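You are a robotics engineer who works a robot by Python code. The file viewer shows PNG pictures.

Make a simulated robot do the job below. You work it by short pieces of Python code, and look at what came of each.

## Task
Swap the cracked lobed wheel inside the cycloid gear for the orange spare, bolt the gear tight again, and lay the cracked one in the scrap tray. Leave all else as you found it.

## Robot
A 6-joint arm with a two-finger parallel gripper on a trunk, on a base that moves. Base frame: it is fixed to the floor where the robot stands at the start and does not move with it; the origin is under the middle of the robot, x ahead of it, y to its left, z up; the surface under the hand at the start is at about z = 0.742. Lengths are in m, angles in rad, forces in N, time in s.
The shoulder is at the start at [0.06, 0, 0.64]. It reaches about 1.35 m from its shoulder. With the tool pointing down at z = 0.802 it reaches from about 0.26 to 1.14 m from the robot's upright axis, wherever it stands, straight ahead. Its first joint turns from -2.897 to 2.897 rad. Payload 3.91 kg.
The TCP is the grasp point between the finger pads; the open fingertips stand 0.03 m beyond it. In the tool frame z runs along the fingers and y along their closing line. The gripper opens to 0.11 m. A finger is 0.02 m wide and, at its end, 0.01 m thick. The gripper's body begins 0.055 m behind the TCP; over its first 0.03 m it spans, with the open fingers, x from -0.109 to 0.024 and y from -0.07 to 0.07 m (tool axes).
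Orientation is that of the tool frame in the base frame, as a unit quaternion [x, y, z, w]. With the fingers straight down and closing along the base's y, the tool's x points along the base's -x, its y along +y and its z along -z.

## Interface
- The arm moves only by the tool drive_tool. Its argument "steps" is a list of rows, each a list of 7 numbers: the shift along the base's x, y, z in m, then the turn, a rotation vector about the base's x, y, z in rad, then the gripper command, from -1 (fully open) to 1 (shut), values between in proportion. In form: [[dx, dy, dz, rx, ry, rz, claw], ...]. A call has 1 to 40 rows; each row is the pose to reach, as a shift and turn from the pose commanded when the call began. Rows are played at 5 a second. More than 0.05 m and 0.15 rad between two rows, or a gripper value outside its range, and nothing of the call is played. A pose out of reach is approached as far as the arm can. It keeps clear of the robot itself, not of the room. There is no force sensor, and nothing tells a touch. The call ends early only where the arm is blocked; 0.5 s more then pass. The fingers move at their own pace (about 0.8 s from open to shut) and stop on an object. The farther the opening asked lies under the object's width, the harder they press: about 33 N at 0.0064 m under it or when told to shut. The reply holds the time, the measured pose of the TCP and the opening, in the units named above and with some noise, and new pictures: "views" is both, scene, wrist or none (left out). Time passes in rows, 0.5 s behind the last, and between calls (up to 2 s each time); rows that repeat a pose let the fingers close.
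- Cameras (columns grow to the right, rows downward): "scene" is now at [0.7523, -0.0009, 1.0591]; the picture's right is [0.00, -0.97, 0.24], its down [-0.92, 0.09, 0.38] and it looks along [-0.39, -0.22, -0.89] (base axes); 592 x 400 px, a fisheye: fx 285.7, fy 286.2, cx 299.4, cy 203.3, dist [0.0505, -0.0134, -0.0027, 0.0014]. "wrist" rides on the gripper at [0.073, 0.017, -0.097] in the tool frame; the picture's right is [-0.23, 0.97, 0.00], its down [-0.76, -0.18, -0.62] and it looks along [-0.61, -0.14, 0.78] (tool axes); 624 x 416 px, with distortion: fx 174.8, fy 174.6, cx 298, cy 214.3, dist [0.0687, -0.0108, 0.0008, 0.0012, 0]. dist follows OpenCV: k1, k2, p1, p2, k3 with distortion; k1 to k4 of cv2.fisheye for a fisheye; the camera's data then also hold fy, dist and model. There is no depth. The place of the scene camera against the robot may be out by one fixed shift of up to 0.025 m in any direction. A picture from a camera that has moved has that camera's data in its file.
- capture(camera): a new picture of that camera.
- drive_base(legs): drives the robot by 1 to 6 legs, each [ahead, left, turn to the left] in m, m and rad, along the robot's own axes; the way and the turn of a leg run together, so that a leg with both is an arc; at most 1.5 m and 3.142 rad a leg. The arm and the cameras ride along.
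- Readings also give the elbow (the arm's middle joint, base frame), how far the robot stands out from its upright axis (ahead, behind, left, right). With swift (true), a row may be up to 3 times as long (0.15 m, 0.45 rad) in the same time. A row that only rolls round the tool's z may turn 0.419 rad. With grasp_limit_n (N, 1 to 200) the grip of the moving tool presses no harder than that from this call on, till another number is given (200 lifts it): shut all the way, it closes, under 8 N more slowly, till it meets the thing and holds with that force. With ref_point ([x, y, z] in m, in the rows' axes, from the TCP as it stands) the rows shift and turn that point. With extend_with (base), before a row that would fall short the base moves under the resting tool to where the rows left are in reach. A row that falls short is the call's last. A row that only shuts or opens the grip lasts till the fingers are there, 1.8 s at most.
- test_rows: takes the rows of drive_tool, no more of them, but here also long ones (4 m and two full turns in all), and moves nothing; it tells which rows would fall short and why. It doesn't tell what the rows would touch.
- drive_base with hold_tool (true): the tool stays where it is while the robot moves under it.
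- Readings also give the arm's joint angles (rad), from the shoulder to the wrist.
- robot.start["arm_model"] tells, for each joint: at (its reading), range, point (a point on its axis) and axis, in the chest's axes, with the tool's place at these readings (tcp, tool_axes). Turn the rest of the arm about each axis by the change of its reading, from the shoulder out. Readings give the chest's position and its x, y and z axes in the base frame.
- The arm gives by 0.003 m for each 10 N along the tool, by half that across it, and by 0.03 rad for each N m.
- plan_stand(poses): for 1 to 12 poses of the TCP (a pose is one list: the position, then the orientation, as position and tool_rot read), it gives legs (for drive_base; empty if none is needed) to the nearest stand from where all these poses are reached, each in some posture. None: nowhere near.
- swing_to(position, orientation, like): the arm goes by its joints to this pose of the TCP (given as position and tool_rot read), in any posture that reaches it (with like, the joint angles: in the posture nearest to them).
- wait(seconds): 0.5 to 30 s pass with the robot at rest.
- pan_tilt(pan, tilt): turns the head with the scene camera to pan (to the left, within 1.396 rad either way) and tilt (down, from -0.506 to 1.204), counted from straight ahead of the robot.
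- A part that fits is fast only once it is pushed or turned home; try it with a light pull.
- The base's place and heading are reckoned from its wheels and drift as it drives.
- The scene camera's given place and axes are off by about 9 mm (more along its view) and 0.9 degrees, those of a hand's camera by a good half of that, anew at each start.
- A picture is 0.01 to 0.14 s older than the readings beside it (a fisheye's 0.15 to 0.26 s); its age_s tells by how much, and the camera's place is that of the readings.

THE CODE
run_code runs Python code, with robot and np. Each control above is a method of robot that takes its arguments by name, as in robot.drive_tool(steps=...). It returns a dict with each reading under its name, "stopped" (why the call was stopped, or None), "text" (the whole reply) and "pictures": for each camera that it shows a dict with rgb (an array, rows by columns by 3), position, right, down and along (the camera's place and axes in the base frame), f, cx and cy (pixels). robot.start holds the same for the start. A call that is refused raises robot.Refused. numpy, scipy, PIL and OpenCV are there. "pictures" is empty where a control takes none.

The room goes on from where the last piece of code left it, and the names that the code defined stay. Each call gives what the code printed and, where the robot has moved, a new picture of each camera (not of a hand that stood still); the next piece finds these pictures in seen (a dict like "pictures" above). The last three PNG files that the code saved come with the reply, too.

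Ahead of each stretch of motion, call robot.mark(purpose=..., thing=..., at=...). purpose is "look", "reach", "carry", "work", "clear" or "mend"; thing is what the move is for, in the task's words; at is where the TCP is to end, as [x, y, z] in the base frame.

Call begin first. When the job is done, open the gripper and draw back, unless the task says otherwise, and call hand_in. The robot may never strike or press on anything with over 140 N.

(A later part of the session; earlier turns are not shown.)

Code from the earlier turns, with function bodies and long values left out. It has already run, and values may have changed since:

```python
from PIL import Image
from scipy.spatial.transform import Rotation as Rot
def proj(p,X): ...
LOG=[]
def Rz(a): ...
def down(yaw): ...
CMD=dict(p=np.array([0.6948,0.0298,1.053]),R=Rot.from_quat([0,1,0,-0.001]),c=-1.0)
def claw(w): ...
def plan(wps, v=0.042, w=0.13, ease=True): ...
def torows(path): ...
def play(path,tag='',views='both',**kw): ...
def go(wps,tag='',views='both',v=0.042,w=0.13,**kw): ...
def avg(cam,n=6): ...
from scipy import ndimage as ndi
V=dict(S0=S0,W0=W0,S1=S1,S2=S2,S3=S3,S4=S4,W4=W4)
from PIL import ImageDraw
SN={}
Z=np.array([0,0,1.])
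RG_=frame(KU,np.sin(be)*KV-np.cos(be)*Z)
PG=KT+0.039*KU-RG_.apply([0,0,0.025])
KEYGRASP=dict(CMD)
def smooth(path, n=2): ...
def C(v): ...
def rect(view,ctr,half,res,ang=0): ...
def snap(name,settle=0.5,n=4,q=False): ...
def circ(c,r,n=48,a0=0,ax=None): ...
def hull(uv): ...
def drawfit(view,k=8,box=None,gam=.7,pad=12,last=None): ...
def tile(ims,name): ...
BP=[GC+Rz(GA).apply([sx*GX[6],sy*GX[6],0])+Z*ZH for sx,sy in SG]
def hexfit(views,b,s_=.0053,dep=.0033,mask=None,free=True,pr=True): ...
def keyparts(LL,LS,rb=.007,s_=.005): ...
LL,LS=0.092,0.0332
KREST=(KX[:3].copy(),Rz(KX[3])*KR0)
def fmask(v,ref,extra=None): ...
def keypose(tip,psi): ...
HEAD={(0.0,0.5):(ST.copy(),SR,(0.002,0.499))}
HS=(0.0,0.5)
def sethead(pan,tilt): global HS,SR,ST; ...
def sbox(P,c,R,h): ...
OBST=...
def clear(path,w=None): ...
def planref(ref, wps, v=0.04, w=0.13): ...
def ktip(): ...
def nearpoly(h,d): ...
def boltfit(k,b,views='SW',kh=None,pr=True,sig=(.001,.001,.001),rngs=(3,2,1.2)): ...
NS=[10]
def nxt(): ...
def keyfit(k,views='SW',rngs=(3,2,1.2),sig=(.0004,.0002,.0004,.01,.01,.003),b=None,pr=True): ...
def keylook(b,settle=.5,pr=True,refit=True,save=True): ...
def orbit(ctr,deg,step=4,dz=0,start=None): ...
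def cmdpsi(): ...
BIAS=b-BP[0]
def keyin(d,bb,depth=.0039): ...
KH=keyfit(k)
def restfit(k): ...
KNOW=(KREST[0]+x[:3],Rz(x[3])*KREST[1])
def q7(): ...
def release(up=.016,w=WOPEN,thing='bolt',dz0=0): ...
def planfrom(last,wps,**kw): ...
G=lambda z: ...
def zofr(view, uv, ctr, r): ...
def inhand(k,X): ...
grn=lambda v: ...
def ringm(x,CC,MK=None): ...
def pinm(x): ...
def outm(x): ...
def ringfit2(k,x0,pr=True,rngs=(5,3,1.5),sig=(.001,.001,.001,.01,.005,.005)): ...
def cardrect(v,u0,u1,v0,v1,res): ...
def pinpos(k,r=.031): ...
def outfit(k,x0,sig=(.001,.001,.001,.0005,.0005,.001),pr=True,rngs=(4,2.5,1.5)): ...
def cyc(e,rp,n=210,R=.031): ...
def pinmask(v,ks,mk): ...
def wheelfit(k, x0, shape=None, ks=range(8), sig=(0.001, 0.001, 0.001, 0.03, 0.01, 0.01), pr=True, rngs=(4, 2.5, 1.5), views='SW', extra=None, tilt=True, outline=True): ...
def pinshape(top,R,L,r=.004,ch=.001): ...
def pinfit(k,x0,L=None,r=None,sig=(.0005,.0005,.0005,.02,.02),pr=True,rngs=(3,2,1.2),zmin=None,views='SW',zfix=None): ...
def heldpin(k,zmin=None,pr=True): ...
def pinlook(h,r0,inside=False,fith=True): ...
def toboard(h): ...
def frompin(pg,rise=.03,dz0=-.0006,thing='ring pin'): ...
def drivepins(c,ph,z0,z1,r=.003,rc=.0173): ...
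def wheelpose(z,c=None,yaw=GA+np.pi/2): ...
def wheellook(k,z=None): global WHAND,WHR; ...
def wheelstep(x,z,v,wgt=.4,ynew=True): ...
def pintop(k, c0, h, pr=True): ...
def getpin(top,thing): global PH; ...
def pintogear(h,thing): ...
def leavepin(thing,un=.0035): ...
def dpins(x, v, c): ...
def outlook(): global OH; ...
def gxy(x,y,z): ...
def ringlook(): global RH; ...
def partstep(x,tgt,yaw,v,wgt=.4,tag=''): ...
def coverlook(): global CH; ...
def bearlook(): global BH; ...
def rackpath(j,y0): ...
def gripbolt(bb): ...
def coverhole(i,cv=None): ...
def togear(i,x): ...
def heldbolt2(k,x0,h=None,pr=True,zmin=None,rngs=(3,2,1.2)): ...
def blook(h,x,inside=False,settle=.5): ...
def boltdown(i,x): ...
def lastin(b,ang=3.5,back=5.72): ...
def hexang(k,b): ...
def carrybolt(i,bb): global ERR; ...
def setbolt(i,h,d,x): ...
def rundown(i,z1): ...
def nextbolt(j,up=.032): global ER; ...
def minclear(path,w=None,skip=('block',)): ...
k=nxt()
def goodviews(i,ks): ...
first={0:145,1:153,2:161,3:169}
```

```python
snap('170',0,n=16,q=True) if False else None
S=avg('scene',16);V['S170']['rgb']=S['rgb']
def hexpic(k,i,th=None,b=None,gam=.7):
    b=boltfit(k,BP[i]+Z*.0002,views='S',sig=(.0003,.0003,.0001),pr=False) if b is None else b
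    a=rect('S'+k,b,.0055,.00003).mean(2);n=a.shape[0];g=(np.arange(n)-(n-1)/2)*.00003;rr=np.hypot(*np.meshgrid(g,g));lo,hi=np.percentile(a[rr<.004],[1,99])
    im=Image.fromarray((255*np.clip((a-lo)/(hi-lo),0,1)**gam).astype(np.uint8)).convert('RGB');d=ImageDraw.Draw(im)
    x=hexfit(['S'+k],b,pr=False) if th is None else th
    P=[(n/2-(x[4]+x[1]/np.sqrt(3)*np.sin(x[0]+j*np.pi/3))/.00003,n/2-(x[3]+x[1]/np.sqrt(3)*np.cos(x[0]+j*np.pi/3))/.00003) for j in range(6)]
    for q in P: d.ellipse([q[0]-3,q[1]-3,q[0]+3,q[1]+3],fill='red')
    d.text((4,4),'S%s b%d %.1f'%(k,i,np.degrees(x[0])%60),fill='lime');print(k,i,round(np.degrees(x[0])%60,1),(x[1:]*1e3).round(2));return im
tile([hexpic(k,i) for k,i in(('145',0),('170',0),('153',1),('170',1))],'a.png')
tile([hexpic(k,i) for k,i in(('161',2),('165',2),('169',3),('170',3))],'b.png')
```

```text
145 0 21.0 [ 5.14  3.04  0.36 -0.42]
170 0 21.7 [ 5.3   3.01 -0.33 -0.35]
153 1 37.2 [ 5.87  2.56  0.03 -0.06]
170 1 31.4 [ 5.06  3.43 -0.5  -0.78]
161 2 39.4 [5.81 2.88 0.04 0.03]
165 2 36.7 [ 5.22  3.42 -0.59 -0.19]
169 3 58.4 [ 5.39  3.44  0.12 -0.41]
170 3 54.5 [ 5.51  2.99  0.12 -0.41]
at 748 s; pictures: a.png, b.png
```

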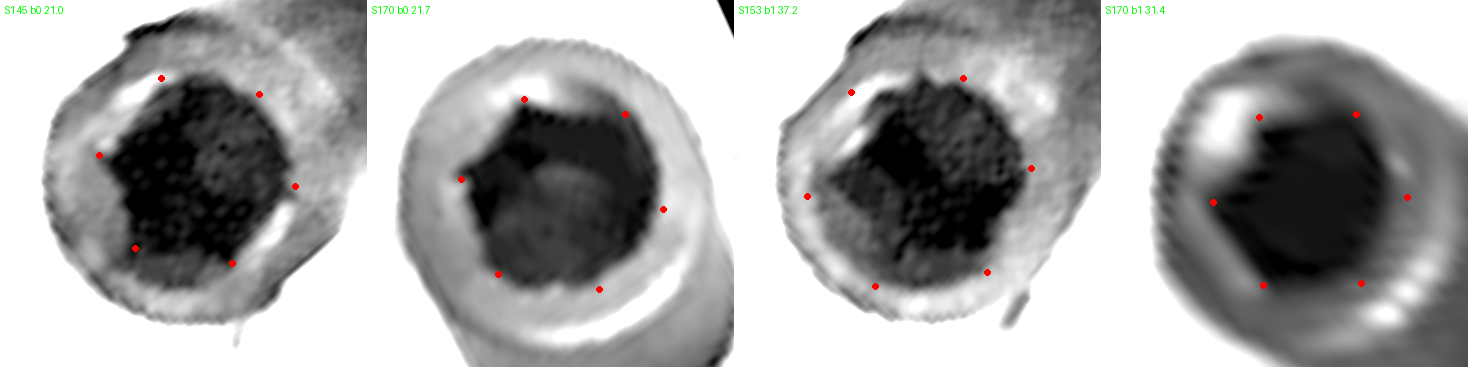

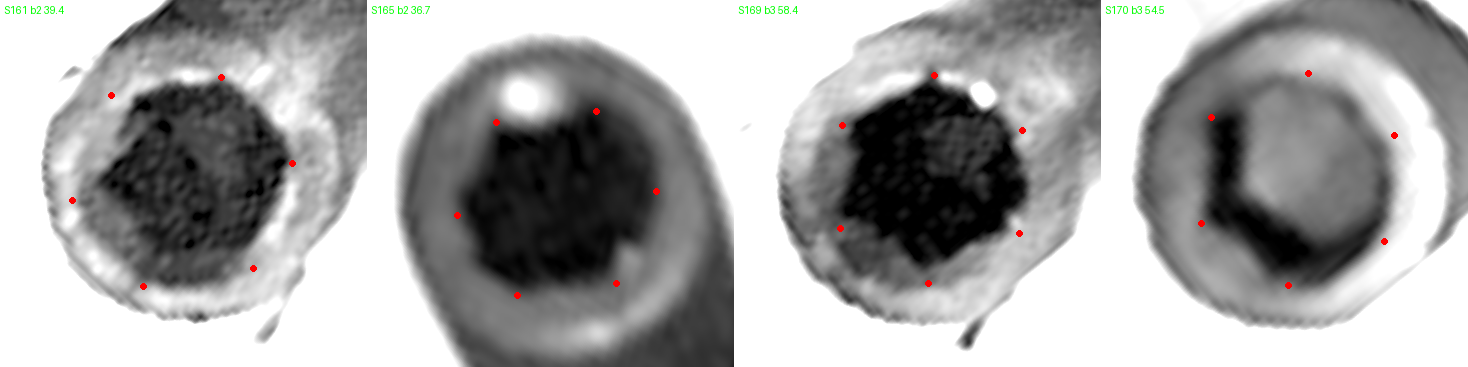

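```python
HX={0:21.3,1:34.,2:38.,3:56.}
RK=KEYGRASP['R'];dK=KNOW[0]-KREST[0];pgk=KEYGRASP['p']+dK*[1,1,0];tz=RK.apply(Z);WK=claw(.013)
pre=pgk-tz*.016
Rmid=Rot.from_rotvec((RK*down(np.radians(78)).inv()).as_rotvec()*.45)*down(np.radians(78))
pa=smooth(plan([([.452,-.17,.908],down(np.radians(-15)),WK,.03,.147),([.39,-.33,.885],down(np.radians(62)),WK,.042,.147),(pre-tz*.035+Z*.008,Rmid,WK,.035,.14),(pre-tz*.012,RK,WK,.02,.12),(pre,RK,WK,.008)]),1)
clear(pa);print(len(pa),minclear(pa,skip=()))
t=robot.test_rows(steps=torows(pa));print(t['text'] if isinstance(t,dict) else t)
```

```text
{('fingers', 'hub'): 15, ('fingers', 'table'): 15, ('fingers', 'b3'): 27}
23 0.014980911790750513
every row is in reach
at 748 s; pictures: scene, wrist
```

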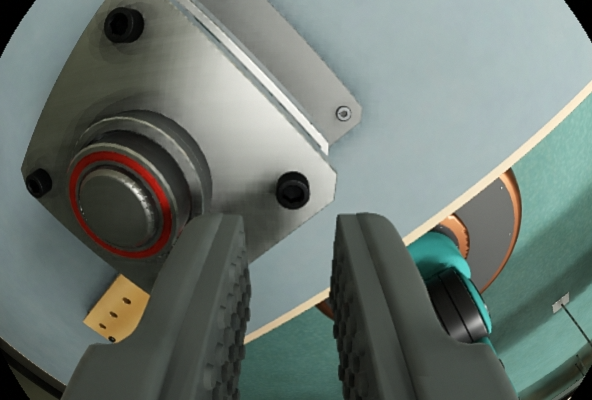

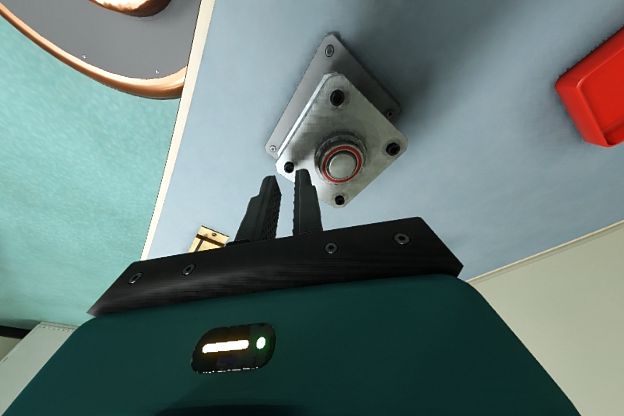

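```python
robot.mark(purpose='reach',thing='hex key',at=list(pgk))
play(pa,'pre key',views=None)
k=nxt();snap(k,.6);K_PK=k
xr=restfit(k);print(xr*1e3,'expected',dK*1e3)
KN2=(KREST[0]+xr[:3],Rz(xr[3])*KREST[1])
print('key axis in hand',inhand(k,KN2[0]+KN2[1].apply([.052,0,0])),'first time',inhand('6',KREST[0]+KREST[1].apply([.052,0,0])),'at grip',inhand('7',KREST[0]+KREST[1].apply([.052,0,0])))
tile([drawfit('S'+k,2.2,(150,0,450,400)),drawfit('W'+k,4,(200,20,380,240))],'a.png')
```

```text
210 pre key t 753.4 pos [0.3569, -0.3967, 0.7933] rot [-0.621, 0.74, -0.198, 0.168] w 0.0135 stopped None
   err [-0.0022 -0.0015  0.002 ] [ 0.0024 -0.002  -0.0013] q [1.098, -0.176, 0.0, 2.325, 0.623, 0.761, -2.904]
171 t 754.0 true [ 0.3566 -0.396   0.7926] err mm [-2.46 -0.73  1.3 ] mrad [ 2.6 -0.8 -0.5] w 0.0135 [1.098, -0.176, 0.0, 2.325, 0.623, 0.761, -2.904]
n [248, 11, 85, 40] med 0.1715851081679334 
 x [ 0.0007  0.0005 -0.0001 -0.0016] 
 sd [0.0438 0.0284 0.0437 0.4246]
[ 0.6637  0.4559 -0.0739 -1.5813] expected [ 0.6031  0.4428 -0.0276]
key axis in hand [-0.001  -0.0013  0.0411] first time [-0.0006 -0.0011  0.0401] at grip [ 0.0002 -0.0001  0.0247]
at 754 s; pictures: scene, wrist, a.png
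```

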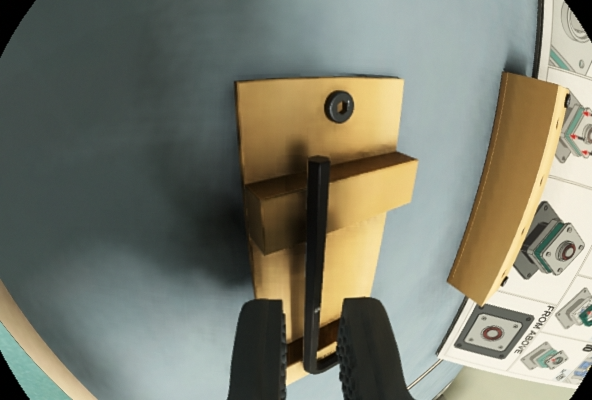

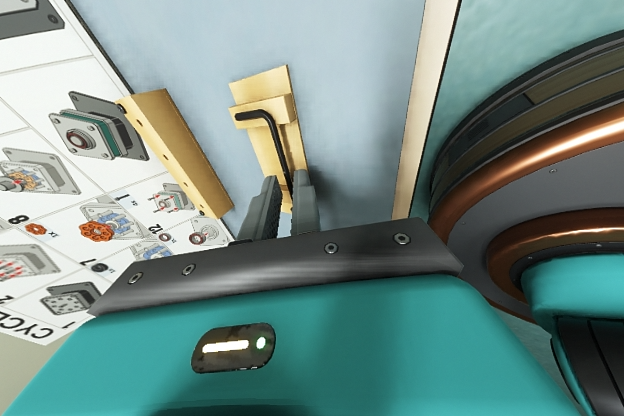

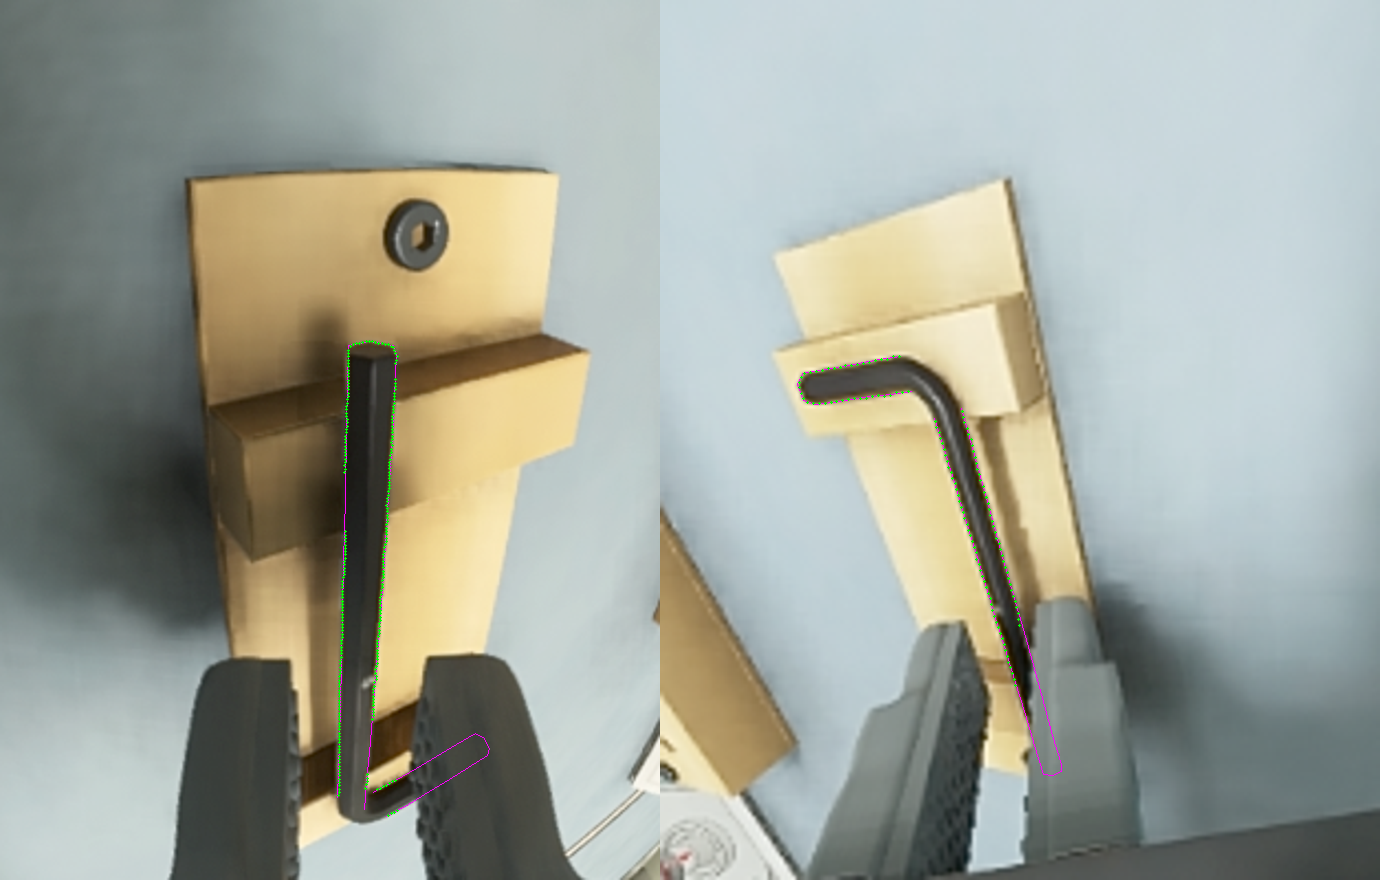

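```python
k=str(NS[0]);e=SN[k]['p']-CMD['p'];E=.5*(e+np.array([-.0014,0,.0015]))
gp=KN2[0]+KN2[1].apply([.052,0,0]);pg=gp-RK.apply([0,-.0001,.0236])-E
go([(pg-tz*.007,RK,claw(.012),.006),(pg,RK,claw(.0115),.0035)],'to key',views=None)
p0=CMD['p'].copy();play([(p0,RK,claw(.008)),(p0,RK,1)],'grip key',views=None,grasp_limit_n=200)
k=nxt();snap(k,.5);K_KG=k;KEYGRASP2=dict(CMD)
KH=[inhand(k,KN2[0]),SN[k]['R'].inv()*KN2[1]];print(KH[0],inhand(k,gp))
KH=keyfit(k);print(KH[0],KH[1].as_matrix())
tile([drawfit('S'+k,2.2,(150,0,450,400)),drawfit('W'+k,4,(200,20,380,240))],'a.png')
```

```text
211 to key t 755.1 pos [0.3669, -0.3968, 0.7793] rot [-0.621, 0.74, -0.197, 0.167] w 0.0114 stopped None
   err [-0.0015 -0.0006  0.0026] [ 0.0026  0.0007 -0.0014] q [1.077, -0.154, 0.0, 2.334, 0.637, 0.726, -2.908]
212 grip key t 755.9 pos [0.3672, -0.397, 0.7787] rot [-0.62, 0.74, -0.198, 0.168] w 0.0043 stopped None
   err [-0.0012 -0.0008  0.002 ] [ 0.0027 -0.0024 -0.0028] q [1.077, -0.154, 0.0, 2.334, 0.641, 0.724, -2.909]
172 t 756.4 true [ 0.3669 -0.3962  0.7787] err mm [-1.54  0.04  2.04] mrad [ 3.  -1.7 -2.3] w 0.0043 [1.077, -0.154, 0.0, 2.334, 0.641, 0.724, -2.909]
[0.0525 0.0004 0.0239] [0.0005 0.0005 0.024 ]
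  key shift in hand mm/mrad [ 0.02 -0.58  0.31 10.05 -1.33  4.12] axis [ 0.9843 -0.176   0.01  ] psi 79.9
[0.0525 0.     0.0243] [[-1.      0.      0.0022]
 [-0.0019 -0.4923 -0.8704]
 [ 0.0011 -0.8704  0.4923]]
at 756 s; pictures: scene, wrist, a.png
```

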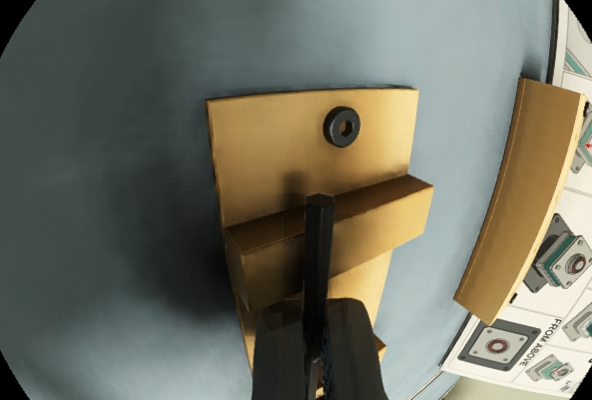

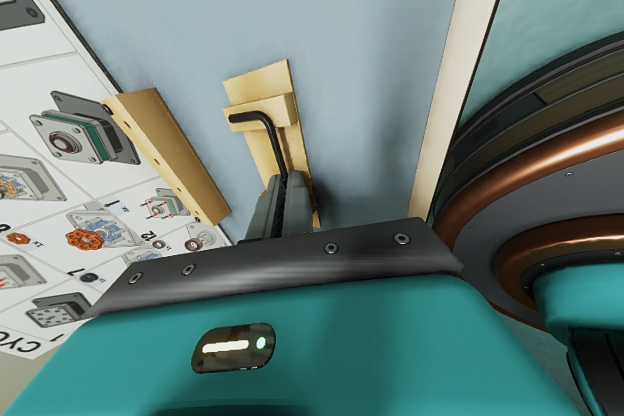

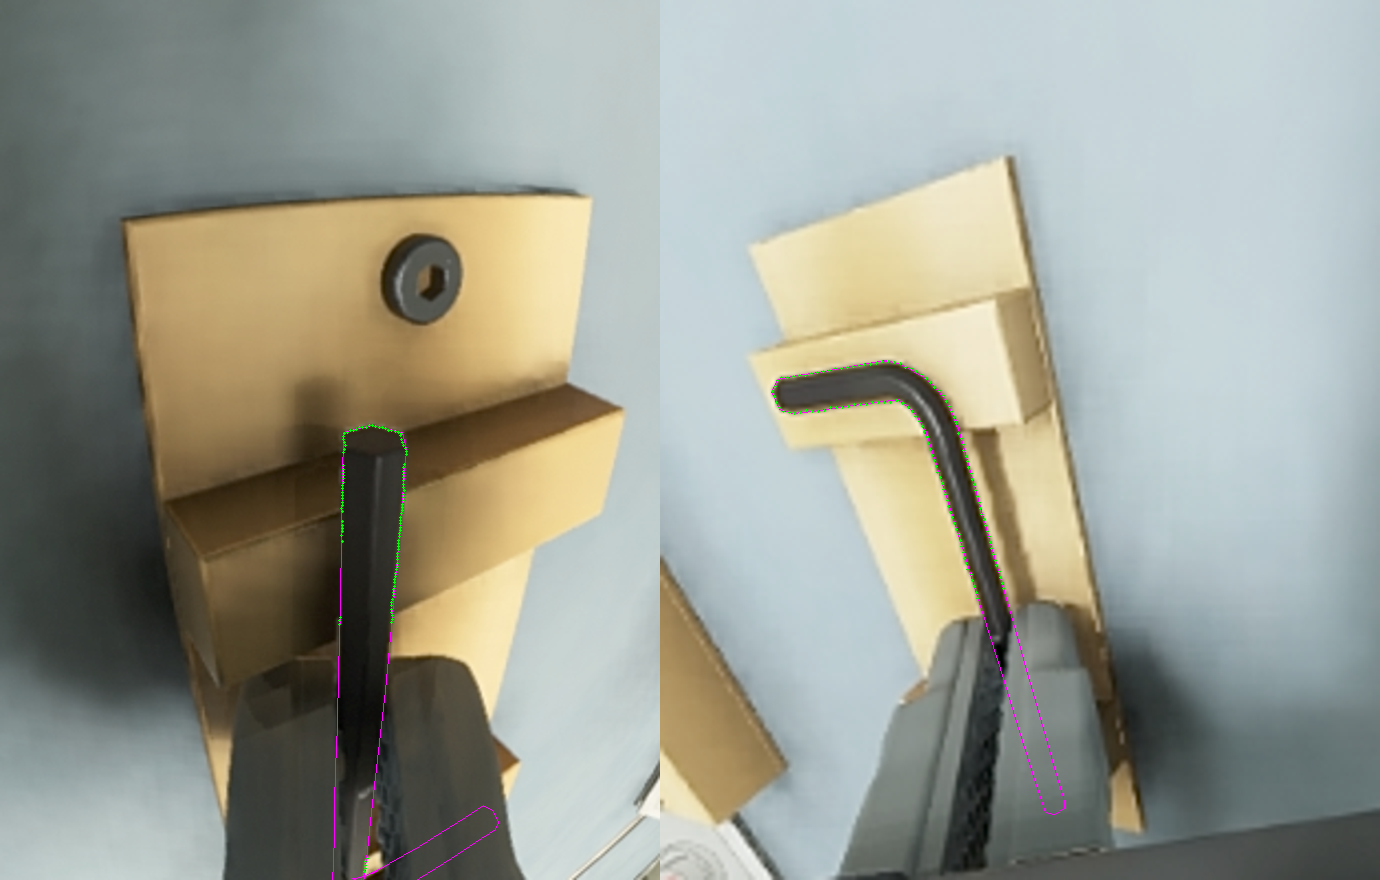

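```python
p0=CMD['p'].copy();pv=np.array([.492,-.098,.93]);Rv=down(np.radians(-10))
pa=plan([(p0+Z*.012,RK,1,.006)])
pa+=planfrom(pa[-1],[(p0+Z*.05,RK,1,.02),([.40,-.31,.90],down(np.radians(62)),1,.04,.14),([.46,-.17,.93],down(np.radians(12)),1,.042,.14),(pv,Rv,1,.03,.12)])
def keyclear(path):
    K=KH[0]+KH[1].apply(np.vstack(keyparts(LL,LS)));out={}
    for p,R,c in path:
        X=p+R.apply(K)
        for o,b in OBST.items(): out[o]=min(out.get(o,9),sbox(X,*b).min())
    print('key',{o:round(v*1e3) for o,v in out.items() if v<.03})
clear(pa,.005);keyclear(pa);print(len(pa))
robot.mark(purpose='carry',thing='hex key to the gear',at=list(pv))
play(pa,'over gear',views=None)
k=nxt();snap(k,.6,n=14);K_OG=k
tile([hexpic(k,i) for i in range(4)],'a.png')
sethead(-0.33,0.5)
k=nxt();snap(k,0,n=14)
tile([hexpic(k,i) for i in range(4)],'b.png')
kh=keyfit(k)
```

```text
{('fingers', 'table'): 8}
key {'table': 17}
20
213 over gear t 761.1 pos [0.4909, -0.0971, 0.9318] rot [0.085, 0.996, -0.002, 0.0] w 0.0043 stopped None
   err [-0.0011  0.0009  0.0018] [-0.004   0.0003  0.0043] q [0.222, -0.251, 0.0, 2.066, -0.003, 1.325, -0.051]
173 t 761.7 true [ 0.4909 -0.0974  0.9319] err mm [-1.09  0.59  1.9 ] mrad [-2.5 -0.2  4.9] w 0.0043 [0.222, -0.253, 0.0, 2.066, -0.003, 1.325, -0.052]
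173 0 34.4 [ 5.56  4.13 -0.01 -0.19]
173 1 31.2 [ 5.49  3.26 -0.03 -0.46]
173 2 31.5 [ 5.25  2.88  0.18 -0.5 ]
173 3 17.2 [ 5.62  3.33  0.73 -0.31]
head [-0.33, 0.499] [-0.0453 -0.0403 -0.0127] [-0.1312  0.6331 -1.4395] [0.4907, -0.0971, 0.9316] [0.222, -0.253, 0.0, 2.066, -0.003, 1.325, -0.052] [0.602, 0.305, 0.305, 0.305]
174 t 761.1 true [ 0.4909 -0.0974  0.9319] err mm [-1.09  0.59  1.91] mrad [-2.5 -0.1  5. ] w 0.0043 [0.222, -0.251, 0.0, 2.066, -0.003, 1.325, -0.051]
174 0 41.0 [ 5.85  3.28 -0.2  -0.22]
Traceback (most recent call last):
  File "code165", line 17, in <module>
    tile([hexpic(k,i) for i in range(4)],'b.png')
          ~~~~~~^^^^^
  File "code161", line 7, in hexpic
    x=hexfit(['S'+k],b,pr=False) if th is None else th
      ~~~~~~^^^^^^^^^^^^^^^^^^^^
  File "code25", line 13, in hexfit
    D.append((X,sl,dn,m,np.log(gray(V[v])[lo[1]:hi[1],lo[0]:hi[0]][m]+8)))
                               ~~~~~~~~~~~~~~~~~~~~~~~~~~~~~~~~~~~^^^
IndexError: boolean index did not match indexed array along axis 1; size of axis is 0 but size of corresponding boolean axis is 24
at 764 s; pictures: scene, wrist, a.png
```

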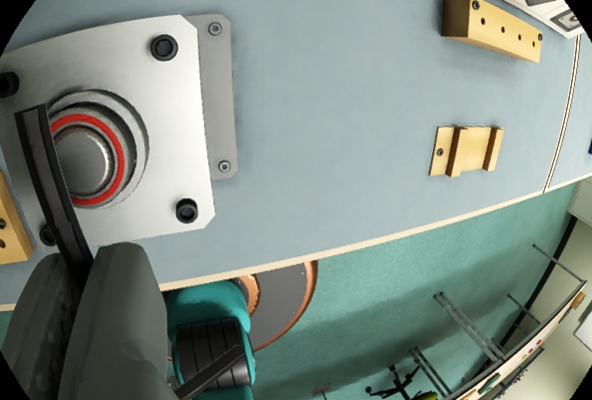

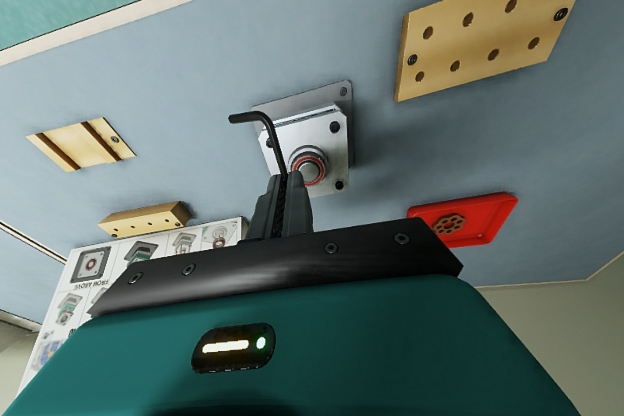

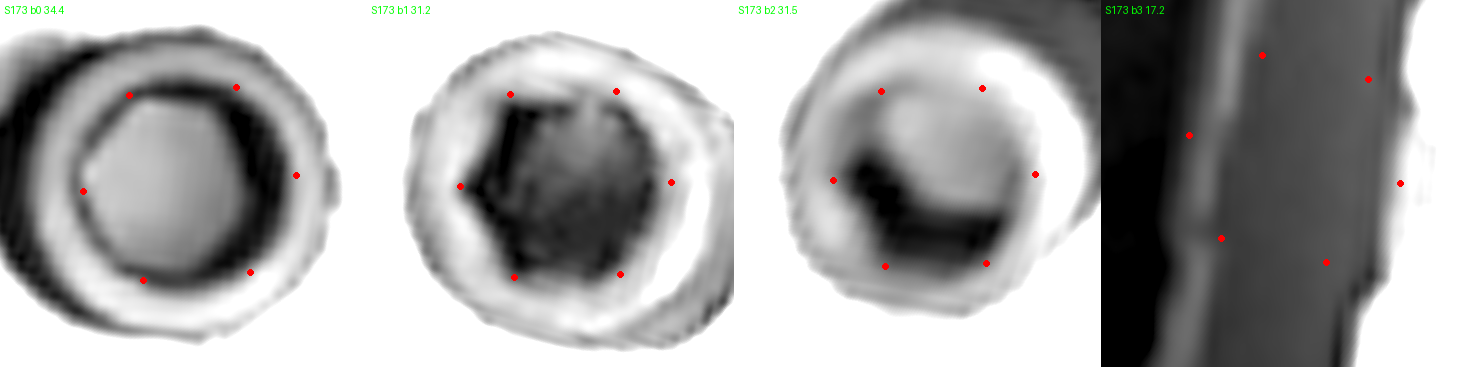

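```python
def hexedge(k,i,b=None,z=0.0002):
    b=boltfit(k,BP[i]+Z*z,views='S',sig=(.0003,.0003,.0001),pr=False) if b is None else b
    a=np.log(rect('S'+k,b,.0055,.00003).mean(2)+10);n=a.shape[0];g=-(np.arange(n)-(n-1)/2)*.00003;X,Y=np.meshgrid(g,g,indexing='ij');rr=np.hypot(X-.0000,Y)
    s=ndi.gaussian_filter(a,5);gx=-np.gradient(s,axis=0);gy=-np.gradient(s,axis=1);m=np.hypot(gx,gy);ph=np.arctan2(gy,gx)
    w=m**2*(rr<.0034);c=(w*np.exp(6j*ph)).sum()/w.sum();th=(np.degrees(np.angle(c))/6+30)%60
    lo,hi=np.percentile(a[rr<.004],[1,99]);im=Image.fromarray((255*np.clip((a-lo)/(hi-lo),0,1)).astype(np.uint8)).convert('RGB');d=ImageDraw.Draw(im)
    P=[(n/2-.0031*np.sin(np.radians(th+60*j))/.00003,n/2-.0031*np.cos(np.radians(th+60*j))/.00003) for j in range(7)];d.line(P,fill='red');d.text((4,4),'S%s b%d %.1f'%(k,i,th),fill='lime')
    print(k,i,'%.1f'%th,'strength %.2f'%abs(c));return im
tile([hexedge(k,i) for k,i in(('173',0),('174',0),('170',0),('145',0),('173',1))],'a.png')
tile([hexedge(k,i) for k,i in(('153',1),('173',2),('161',2),('165',2))],'b.png')
tile([hexedge(k,i) for k,i in(('174',3),('170',3),('169',3),('8',0))],'c.png')
kh=keyfit(str(NS[0]))
```

```text
173 0 16.8 strength 0.20
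174 0 16.8 strength 0.18
170 0 15.8 strength 0.17
145 0 22.8 strength 0.27
173 1 30.4 strength 0.35
153 1 33.3 strength 0.11
173 2 32.1 strength 0.27
161 2 35.4 strength 0.29
165 2 32.3 strength 0.08
174 3 57.1 strength 0.18
170 3 60.0 strength 0.26
169 3 52.3 strength 0.15
8 0 51.9 strength 0.26
  key shift in hand mm/mrad [-0.1   0.07  0.02 -2.39  2.06 -2.39] axis [-0.1477 -0.8578 -0.4923] psi -9.7
at 764 s; pictures: a.png, b.png, c.png
```

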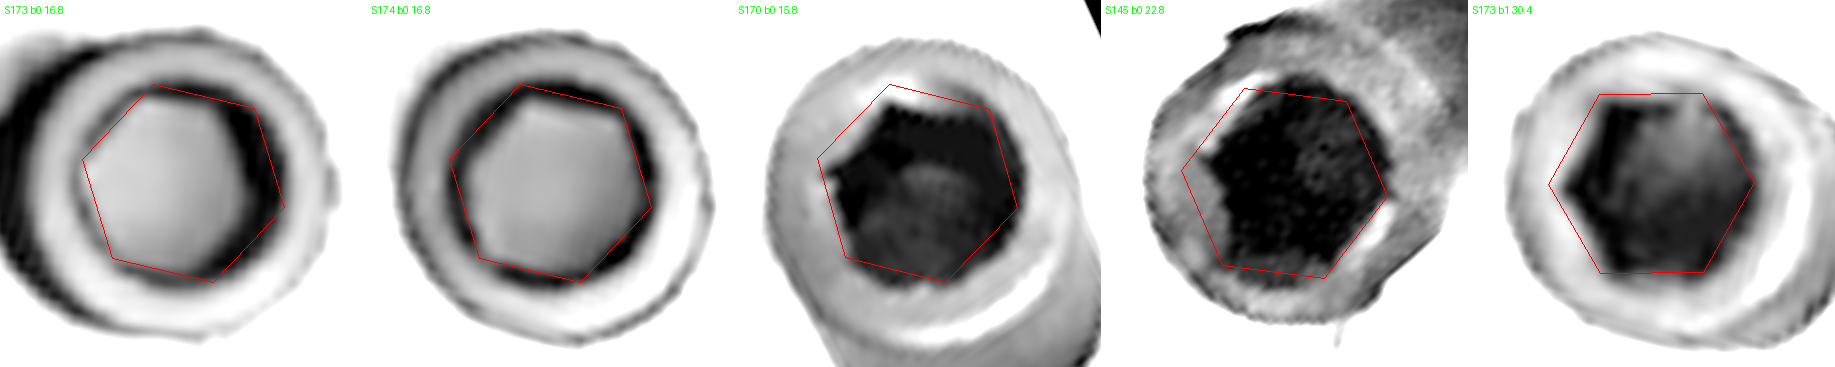

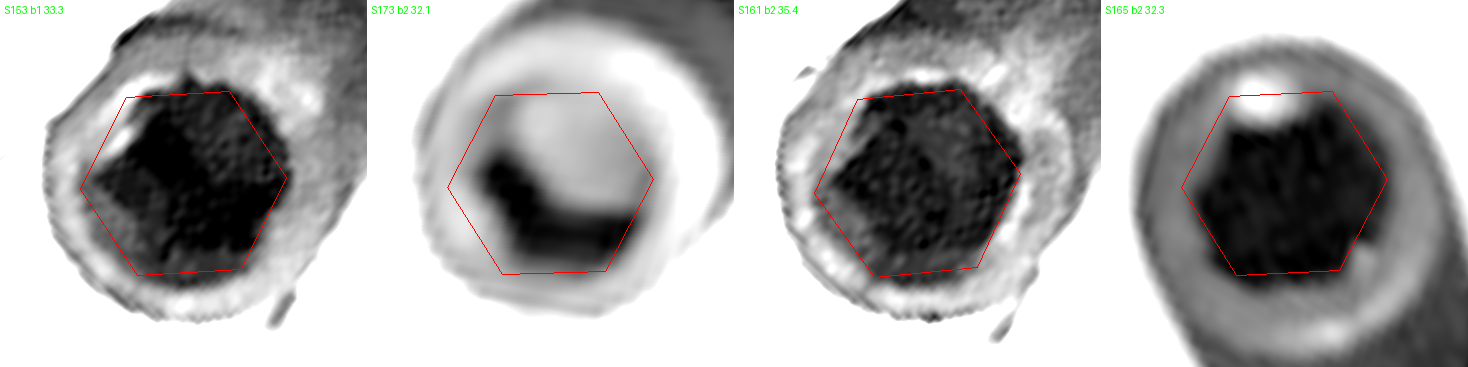

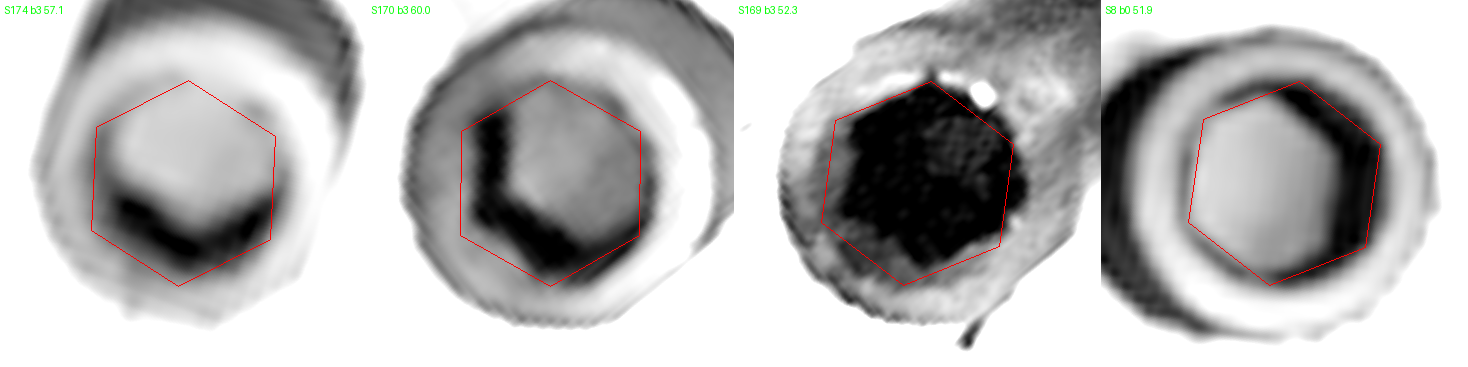

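```python
HX={0:18.,1:31.5,2:33.5,3:57.};KH=kh;ERR=np.array([-.001,-.0007,.0014])
PSI={0:-42.,1:-28.5,2:-26.5,3:-3.}
cur=CMD['p']+CMD['R'].apply(ktip());print(cur)
def hoverpath(i,psi,h=.0028,first=False):
    bb=BP[i]+BIAS;p1,R1=keypose(bb,np.radians(psi));cur=CMD['p']+CMD['R'].apply(ktip())
    if first:
        Rm=Rot.from_rotvec((R1*CMD['R'].inv()).as_rotvec()*.55)*CMD['R']
        wp=[(np.r_[.45*cur[:2]+.55*bb[:2]+[0,-.01],.895],Rm,None,.03,.135),(bb-ERR+Z*.026,R1,None,.025,.135)]
    else: wp=[(np.r_[cur[:2],bb[2]+.005],None,None,.004),(np.r_[cur[:2],bb[2]+.022],None,None,.012),(bb-ERR+Z*.024,R1,None,.025,.12)]
    wp+=[(bb-ERR+Z*.009,None,None,.013),(bb-ERR+Z*h,None,None,.004)]
    pa=planref(ktip(),wp);clear(pa,.005);keyclear(pa[:-3]);return pa,bb
pa,bb=hoverpath(0,PSI[0],first=True)
pt=orbit(bb,-50,8,start=pa[-1]);clear(pt,.005);keyclear(pt)
t=robot.test_rows(steps=torows(pa+pt));print(len(pa),t['text'] if isinstance(t,dict) else t)
```

```text
[ 0.4353 -0.1173  0.8894]
{}
key {'gear': 22, 'hub': 12, 'pins': 30, 'b0': 16}
{}
key {'gear': 7, 'hub': 12, 'pins': 15, 'b0': 2}
13 every row is in reach
at 764 s; pictures: scene, wrist
```

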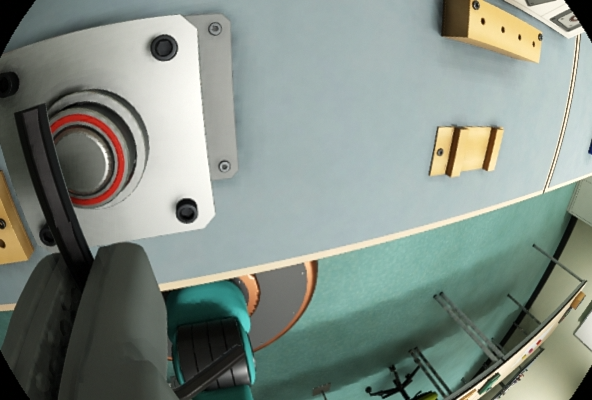

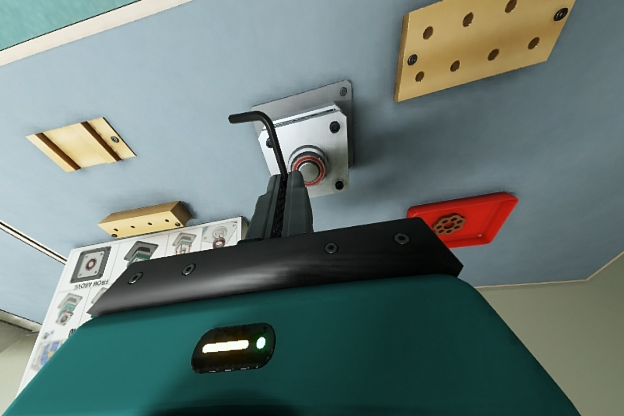

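```python
robot.mark(purpose='carry',thing='hex key to bolt 1',at=list(pa[-1][0]))
play(pa,'hover',views=None);d,kh,b1=keylook(bb,.8)
```

```text
214 hover t 767.3 pos [0.5599, -0.1737, 0.8915] rot [0.314, 0.805, 0.469, 0.182] w 0.0043 stopped None
   err [-0.0014  0.      0.0007] [ 0.0023  0.0014 -0.0069] q [0.679, -0.093, 0.0, 2.197, 1.143, 1.267, -0.452]
175 t 768.1 true [ 0.5612 -0.1742  0.8925] err mm [-0.14 -0.46  1.7 ] mrad [ 2.6  1.3 -5.1] w 0.0043 [0.679, -0.093, 0.0, 2.197, 1.143, 1.267, -0.452]
  key shift in hand mm/mrad [-0.14 -0.07  0.09 -0.41  2.39  5.78] axis [-0.0055  0.0071 -1.    ] psi -42.3
bolt shift [ 0.22  0.1  -0.  ] sd [0.03 0.05 0.03] [81, 38]
  tip-bolt mm [0.86 0.5  3.49] rigid [0.84 0.39 3.27]
at 768 s; pictures: scene, wrist, k175.png
```

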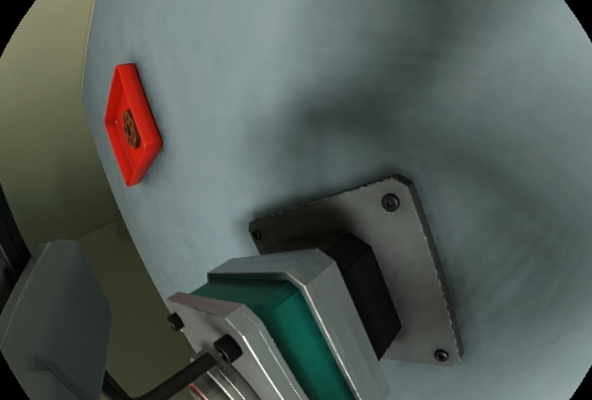

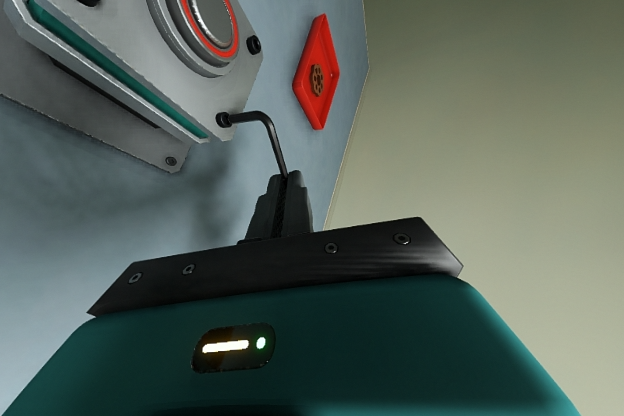

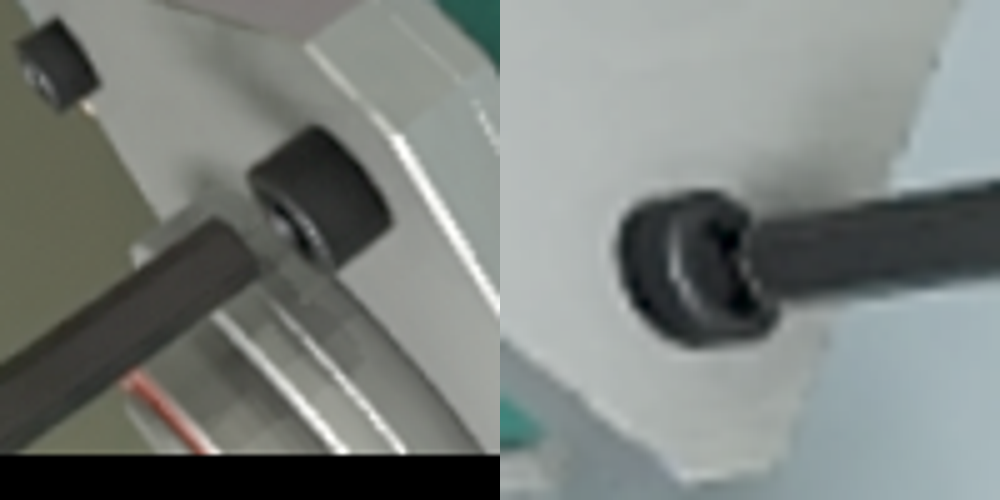

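```python
KH=kh;d,kh,b1=keyin(d,b1)
```

```text
215 insert t 769.4 pos [0.5591, -0.174, 0.8849] rot [0.314, 0.805, 0.47, 0.182] w 0.0043 stopped None
   err [-0.0018  0.0001  0.0013] [ 0.004   0.0008 -0.0066] q [0.681, -0.087, 0.0, 2.208, 1.147, 1.264, -0.468]
176 t 769.9 true [ 0.56   -0.175   0.8852] err mm [-0.84 -0.92  1.64] mrad [ 4.6  1.1 -6.4] w 0.0043 [0.681, -0.087, 0.0, 2.208, 1.147, 1.264, -0.468]
  key shift in hand mm/mrad [ 0.03  0.02  0.   -9.93  0.78  2.61] axis [-0.0006  0.0182 -0.9998] psi -42.4
bolt shift [-0.05 -0.08  0.08] sd [0.03 0.05 0.02] [63, 38]
  tip-bolt mm [ 0.02  0.21 -3.64] rigid [-0.15 -0.14 -3.79]
at 770 s; pictures: scene, wrist, k176.png
```

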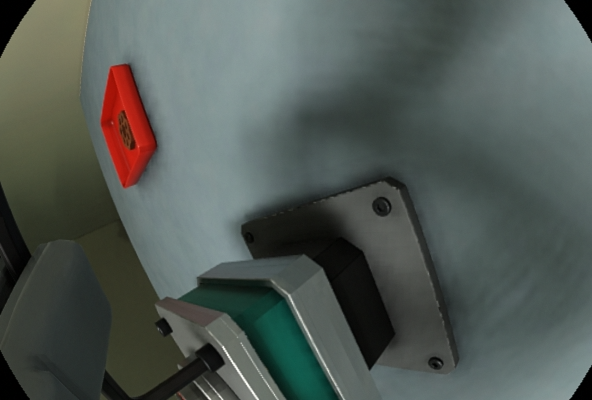

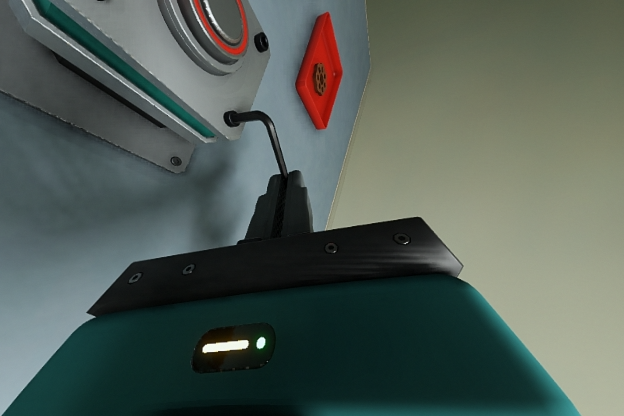

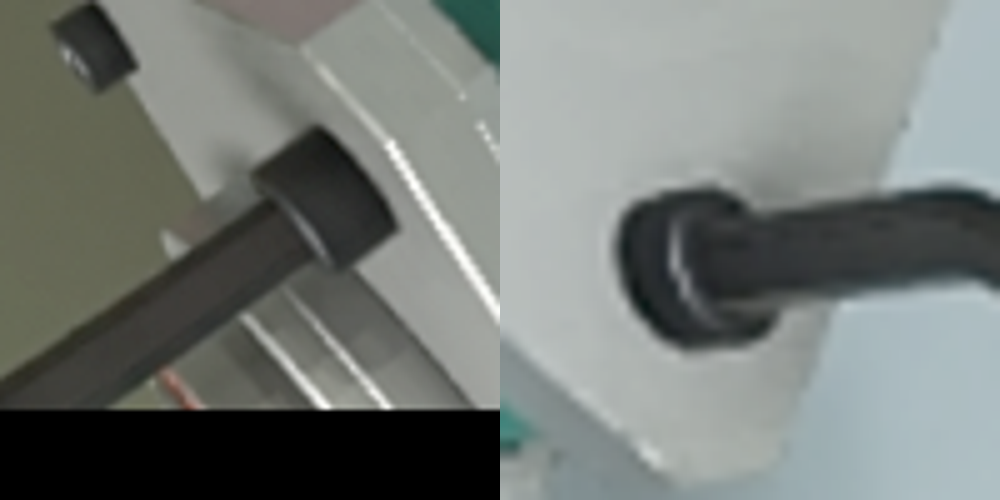

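```python
KH0=[KH[0].copy(),KH[1]]
def keystate(bb,kh):
    k=str(NS[0]);p,R=SN[k]['p'],SN[k]['R'];B=R*kh[1];ex=B.apply([1,0,0]);psi=np.degrees(np.arctan2(ex[1],ex[0]));t=np.array([-ex[1],ex[0],0])
    e=p-CMD['p']-ERR;rot=(R*CMD['R'].inv()).as_rotvec();g=kh[0]+kh[1].apply([.052,0,0]);ax=B.apply(Z)
    print('  >> cmd psi %.1f key psi %.1f lag %.1f | tcp lag tang %.2f rad %.2f z %.2f mm | yaw lag %.1f mrad | grip pt'%(cmdpsi(),psi,psi-cmdpsi(),e@t*1e3,e@ex*1e3,e[2]*1e3,rot[2]*1e3),(g*1e3).round(2),'tilt tang %.0f rad %.0f mrad'%(ax@t*1e3,ax@ex*1e3))
    return psi
def kturn(bb,deg,step=4,dz=0,ctr=None):
    ctr=CMD['p']+CMD['R'].apply(ktip()) if ctr is None else ctr
    pa=orbit(ctr,deg,step,dz=dz);clear(pa,.005)
    robot.mark(purpose='work',thing='tighten the bolt with the hex key',at=list(pa[-1][0]))
    play(pa,'turn',views=None);d,kh,b2=keylook(bb,refit=False);keystate(bb,kh);return d,kh
keystate(b1,kh)
d,kh=kturn(b1,-16,dz=-.0003)
```

```text
>> cmd psi -42.0 key psi -42.4 lag -0.4 | tcp lag tang -0.05 rad 0.26 z 0.24 mm | yaw lag -6.4 mrad | grip pt [ 0.31 -0.04 24.42] tilt tang 13 rad 0 mrad
{}
216 turn t 771.2 pos [0.5466, -0.1786, 0.8845] rot [0.419, 0.754, 0.44, 0.25] w 0.0043 stopped None
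   err [0.0007 0.0004 0.0012] [-0.0022 -0.01   -0.004 ] q [0.688, -0.183, 0.0, 2.3, 1.257, 1.051, -0.384]
177 t 771.7 true [ 0.5461 -0.1791  0.885 ] err mm [ 0.22 -0.16  1.7 ] mrad [ 0.  -8.7 -3.4] w 0.0043 [0.688, -0.185, 0.0, 2.302, 1.258, 1.049, -0.382]
  key shift in hand mm/mrad [ -0.13   0.07   0.37 -94.43  32.35  -0.51] axis [ 0.0768  0.0691 -0.9946] psi -56.5
  tip-bolt mm [ 2.64  1.61 -3.64] rigid [ 1.22  0.3  -4.37]
  >> cmd psi -58.0 key psi -56.5 lag 1.5 | tcp lag tang 1.32 rad 0.21 z 0.30 mm | yaw lag -3.4 mrad | grip pt [ 0.13 -0.04 24.79] tilt tang 102 rad 0 mrad
at 772 s; pictures: scene, wrist, k177.png
```

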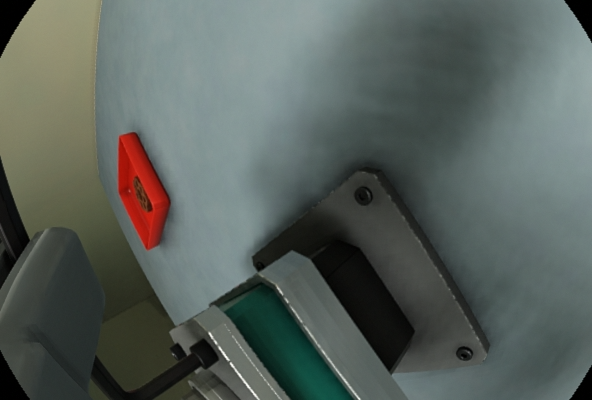

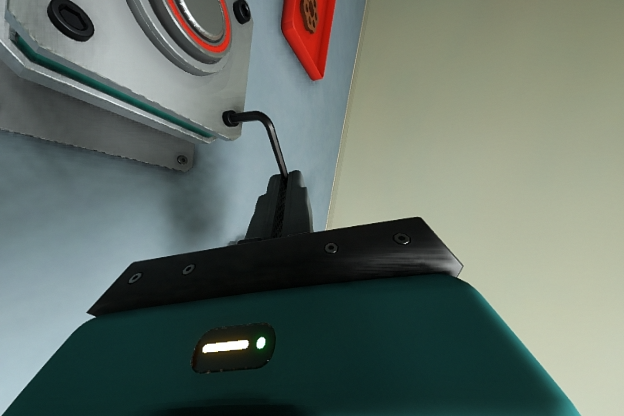

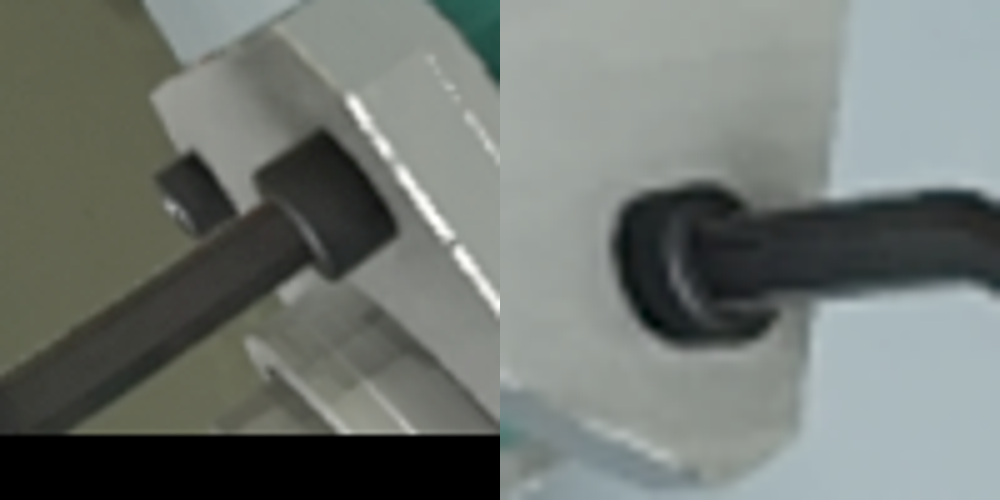

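```python
k=str(NS[0]);print(k)
a=drawfit('S'+k,4,last=keylook.kf);b=drawfit('W'+k,5,last=keylook.kf)
tile([a,b],'chk.png');print(a.size,b.size)
for kk in ['175','176','177']:
    if kk in SN:
        print(kk,SN[kk]['p']-SN[kk]['cmd']['p'],(SN[kk]['R']*SN[kk]['cmd']['R'].inv()).as_rotvec(),SN[kk]['r']['gripper_width'])
tile([Image.fromarray(np.clip(V['S'+k]['rgb'],0,255).astype('uint8')).resize((1184,800)),],'full.png')
```

```text
177
(1076, 1384) (475, 680)
175 [-0.0001 -0.0005  0.0017] [ 0.0026  0.0013 -0.0051] 0.0043
176 [-0.0008 -0.0009  0.0016] [ 0.0046  0.0011 -0.0064] 0.0043
177 [ 0.0002 -0.0002  0.0017] [ 0.     -0.0087 -0.0034] 0.0043
at 772 s; pictures: chk.png, full.png
```

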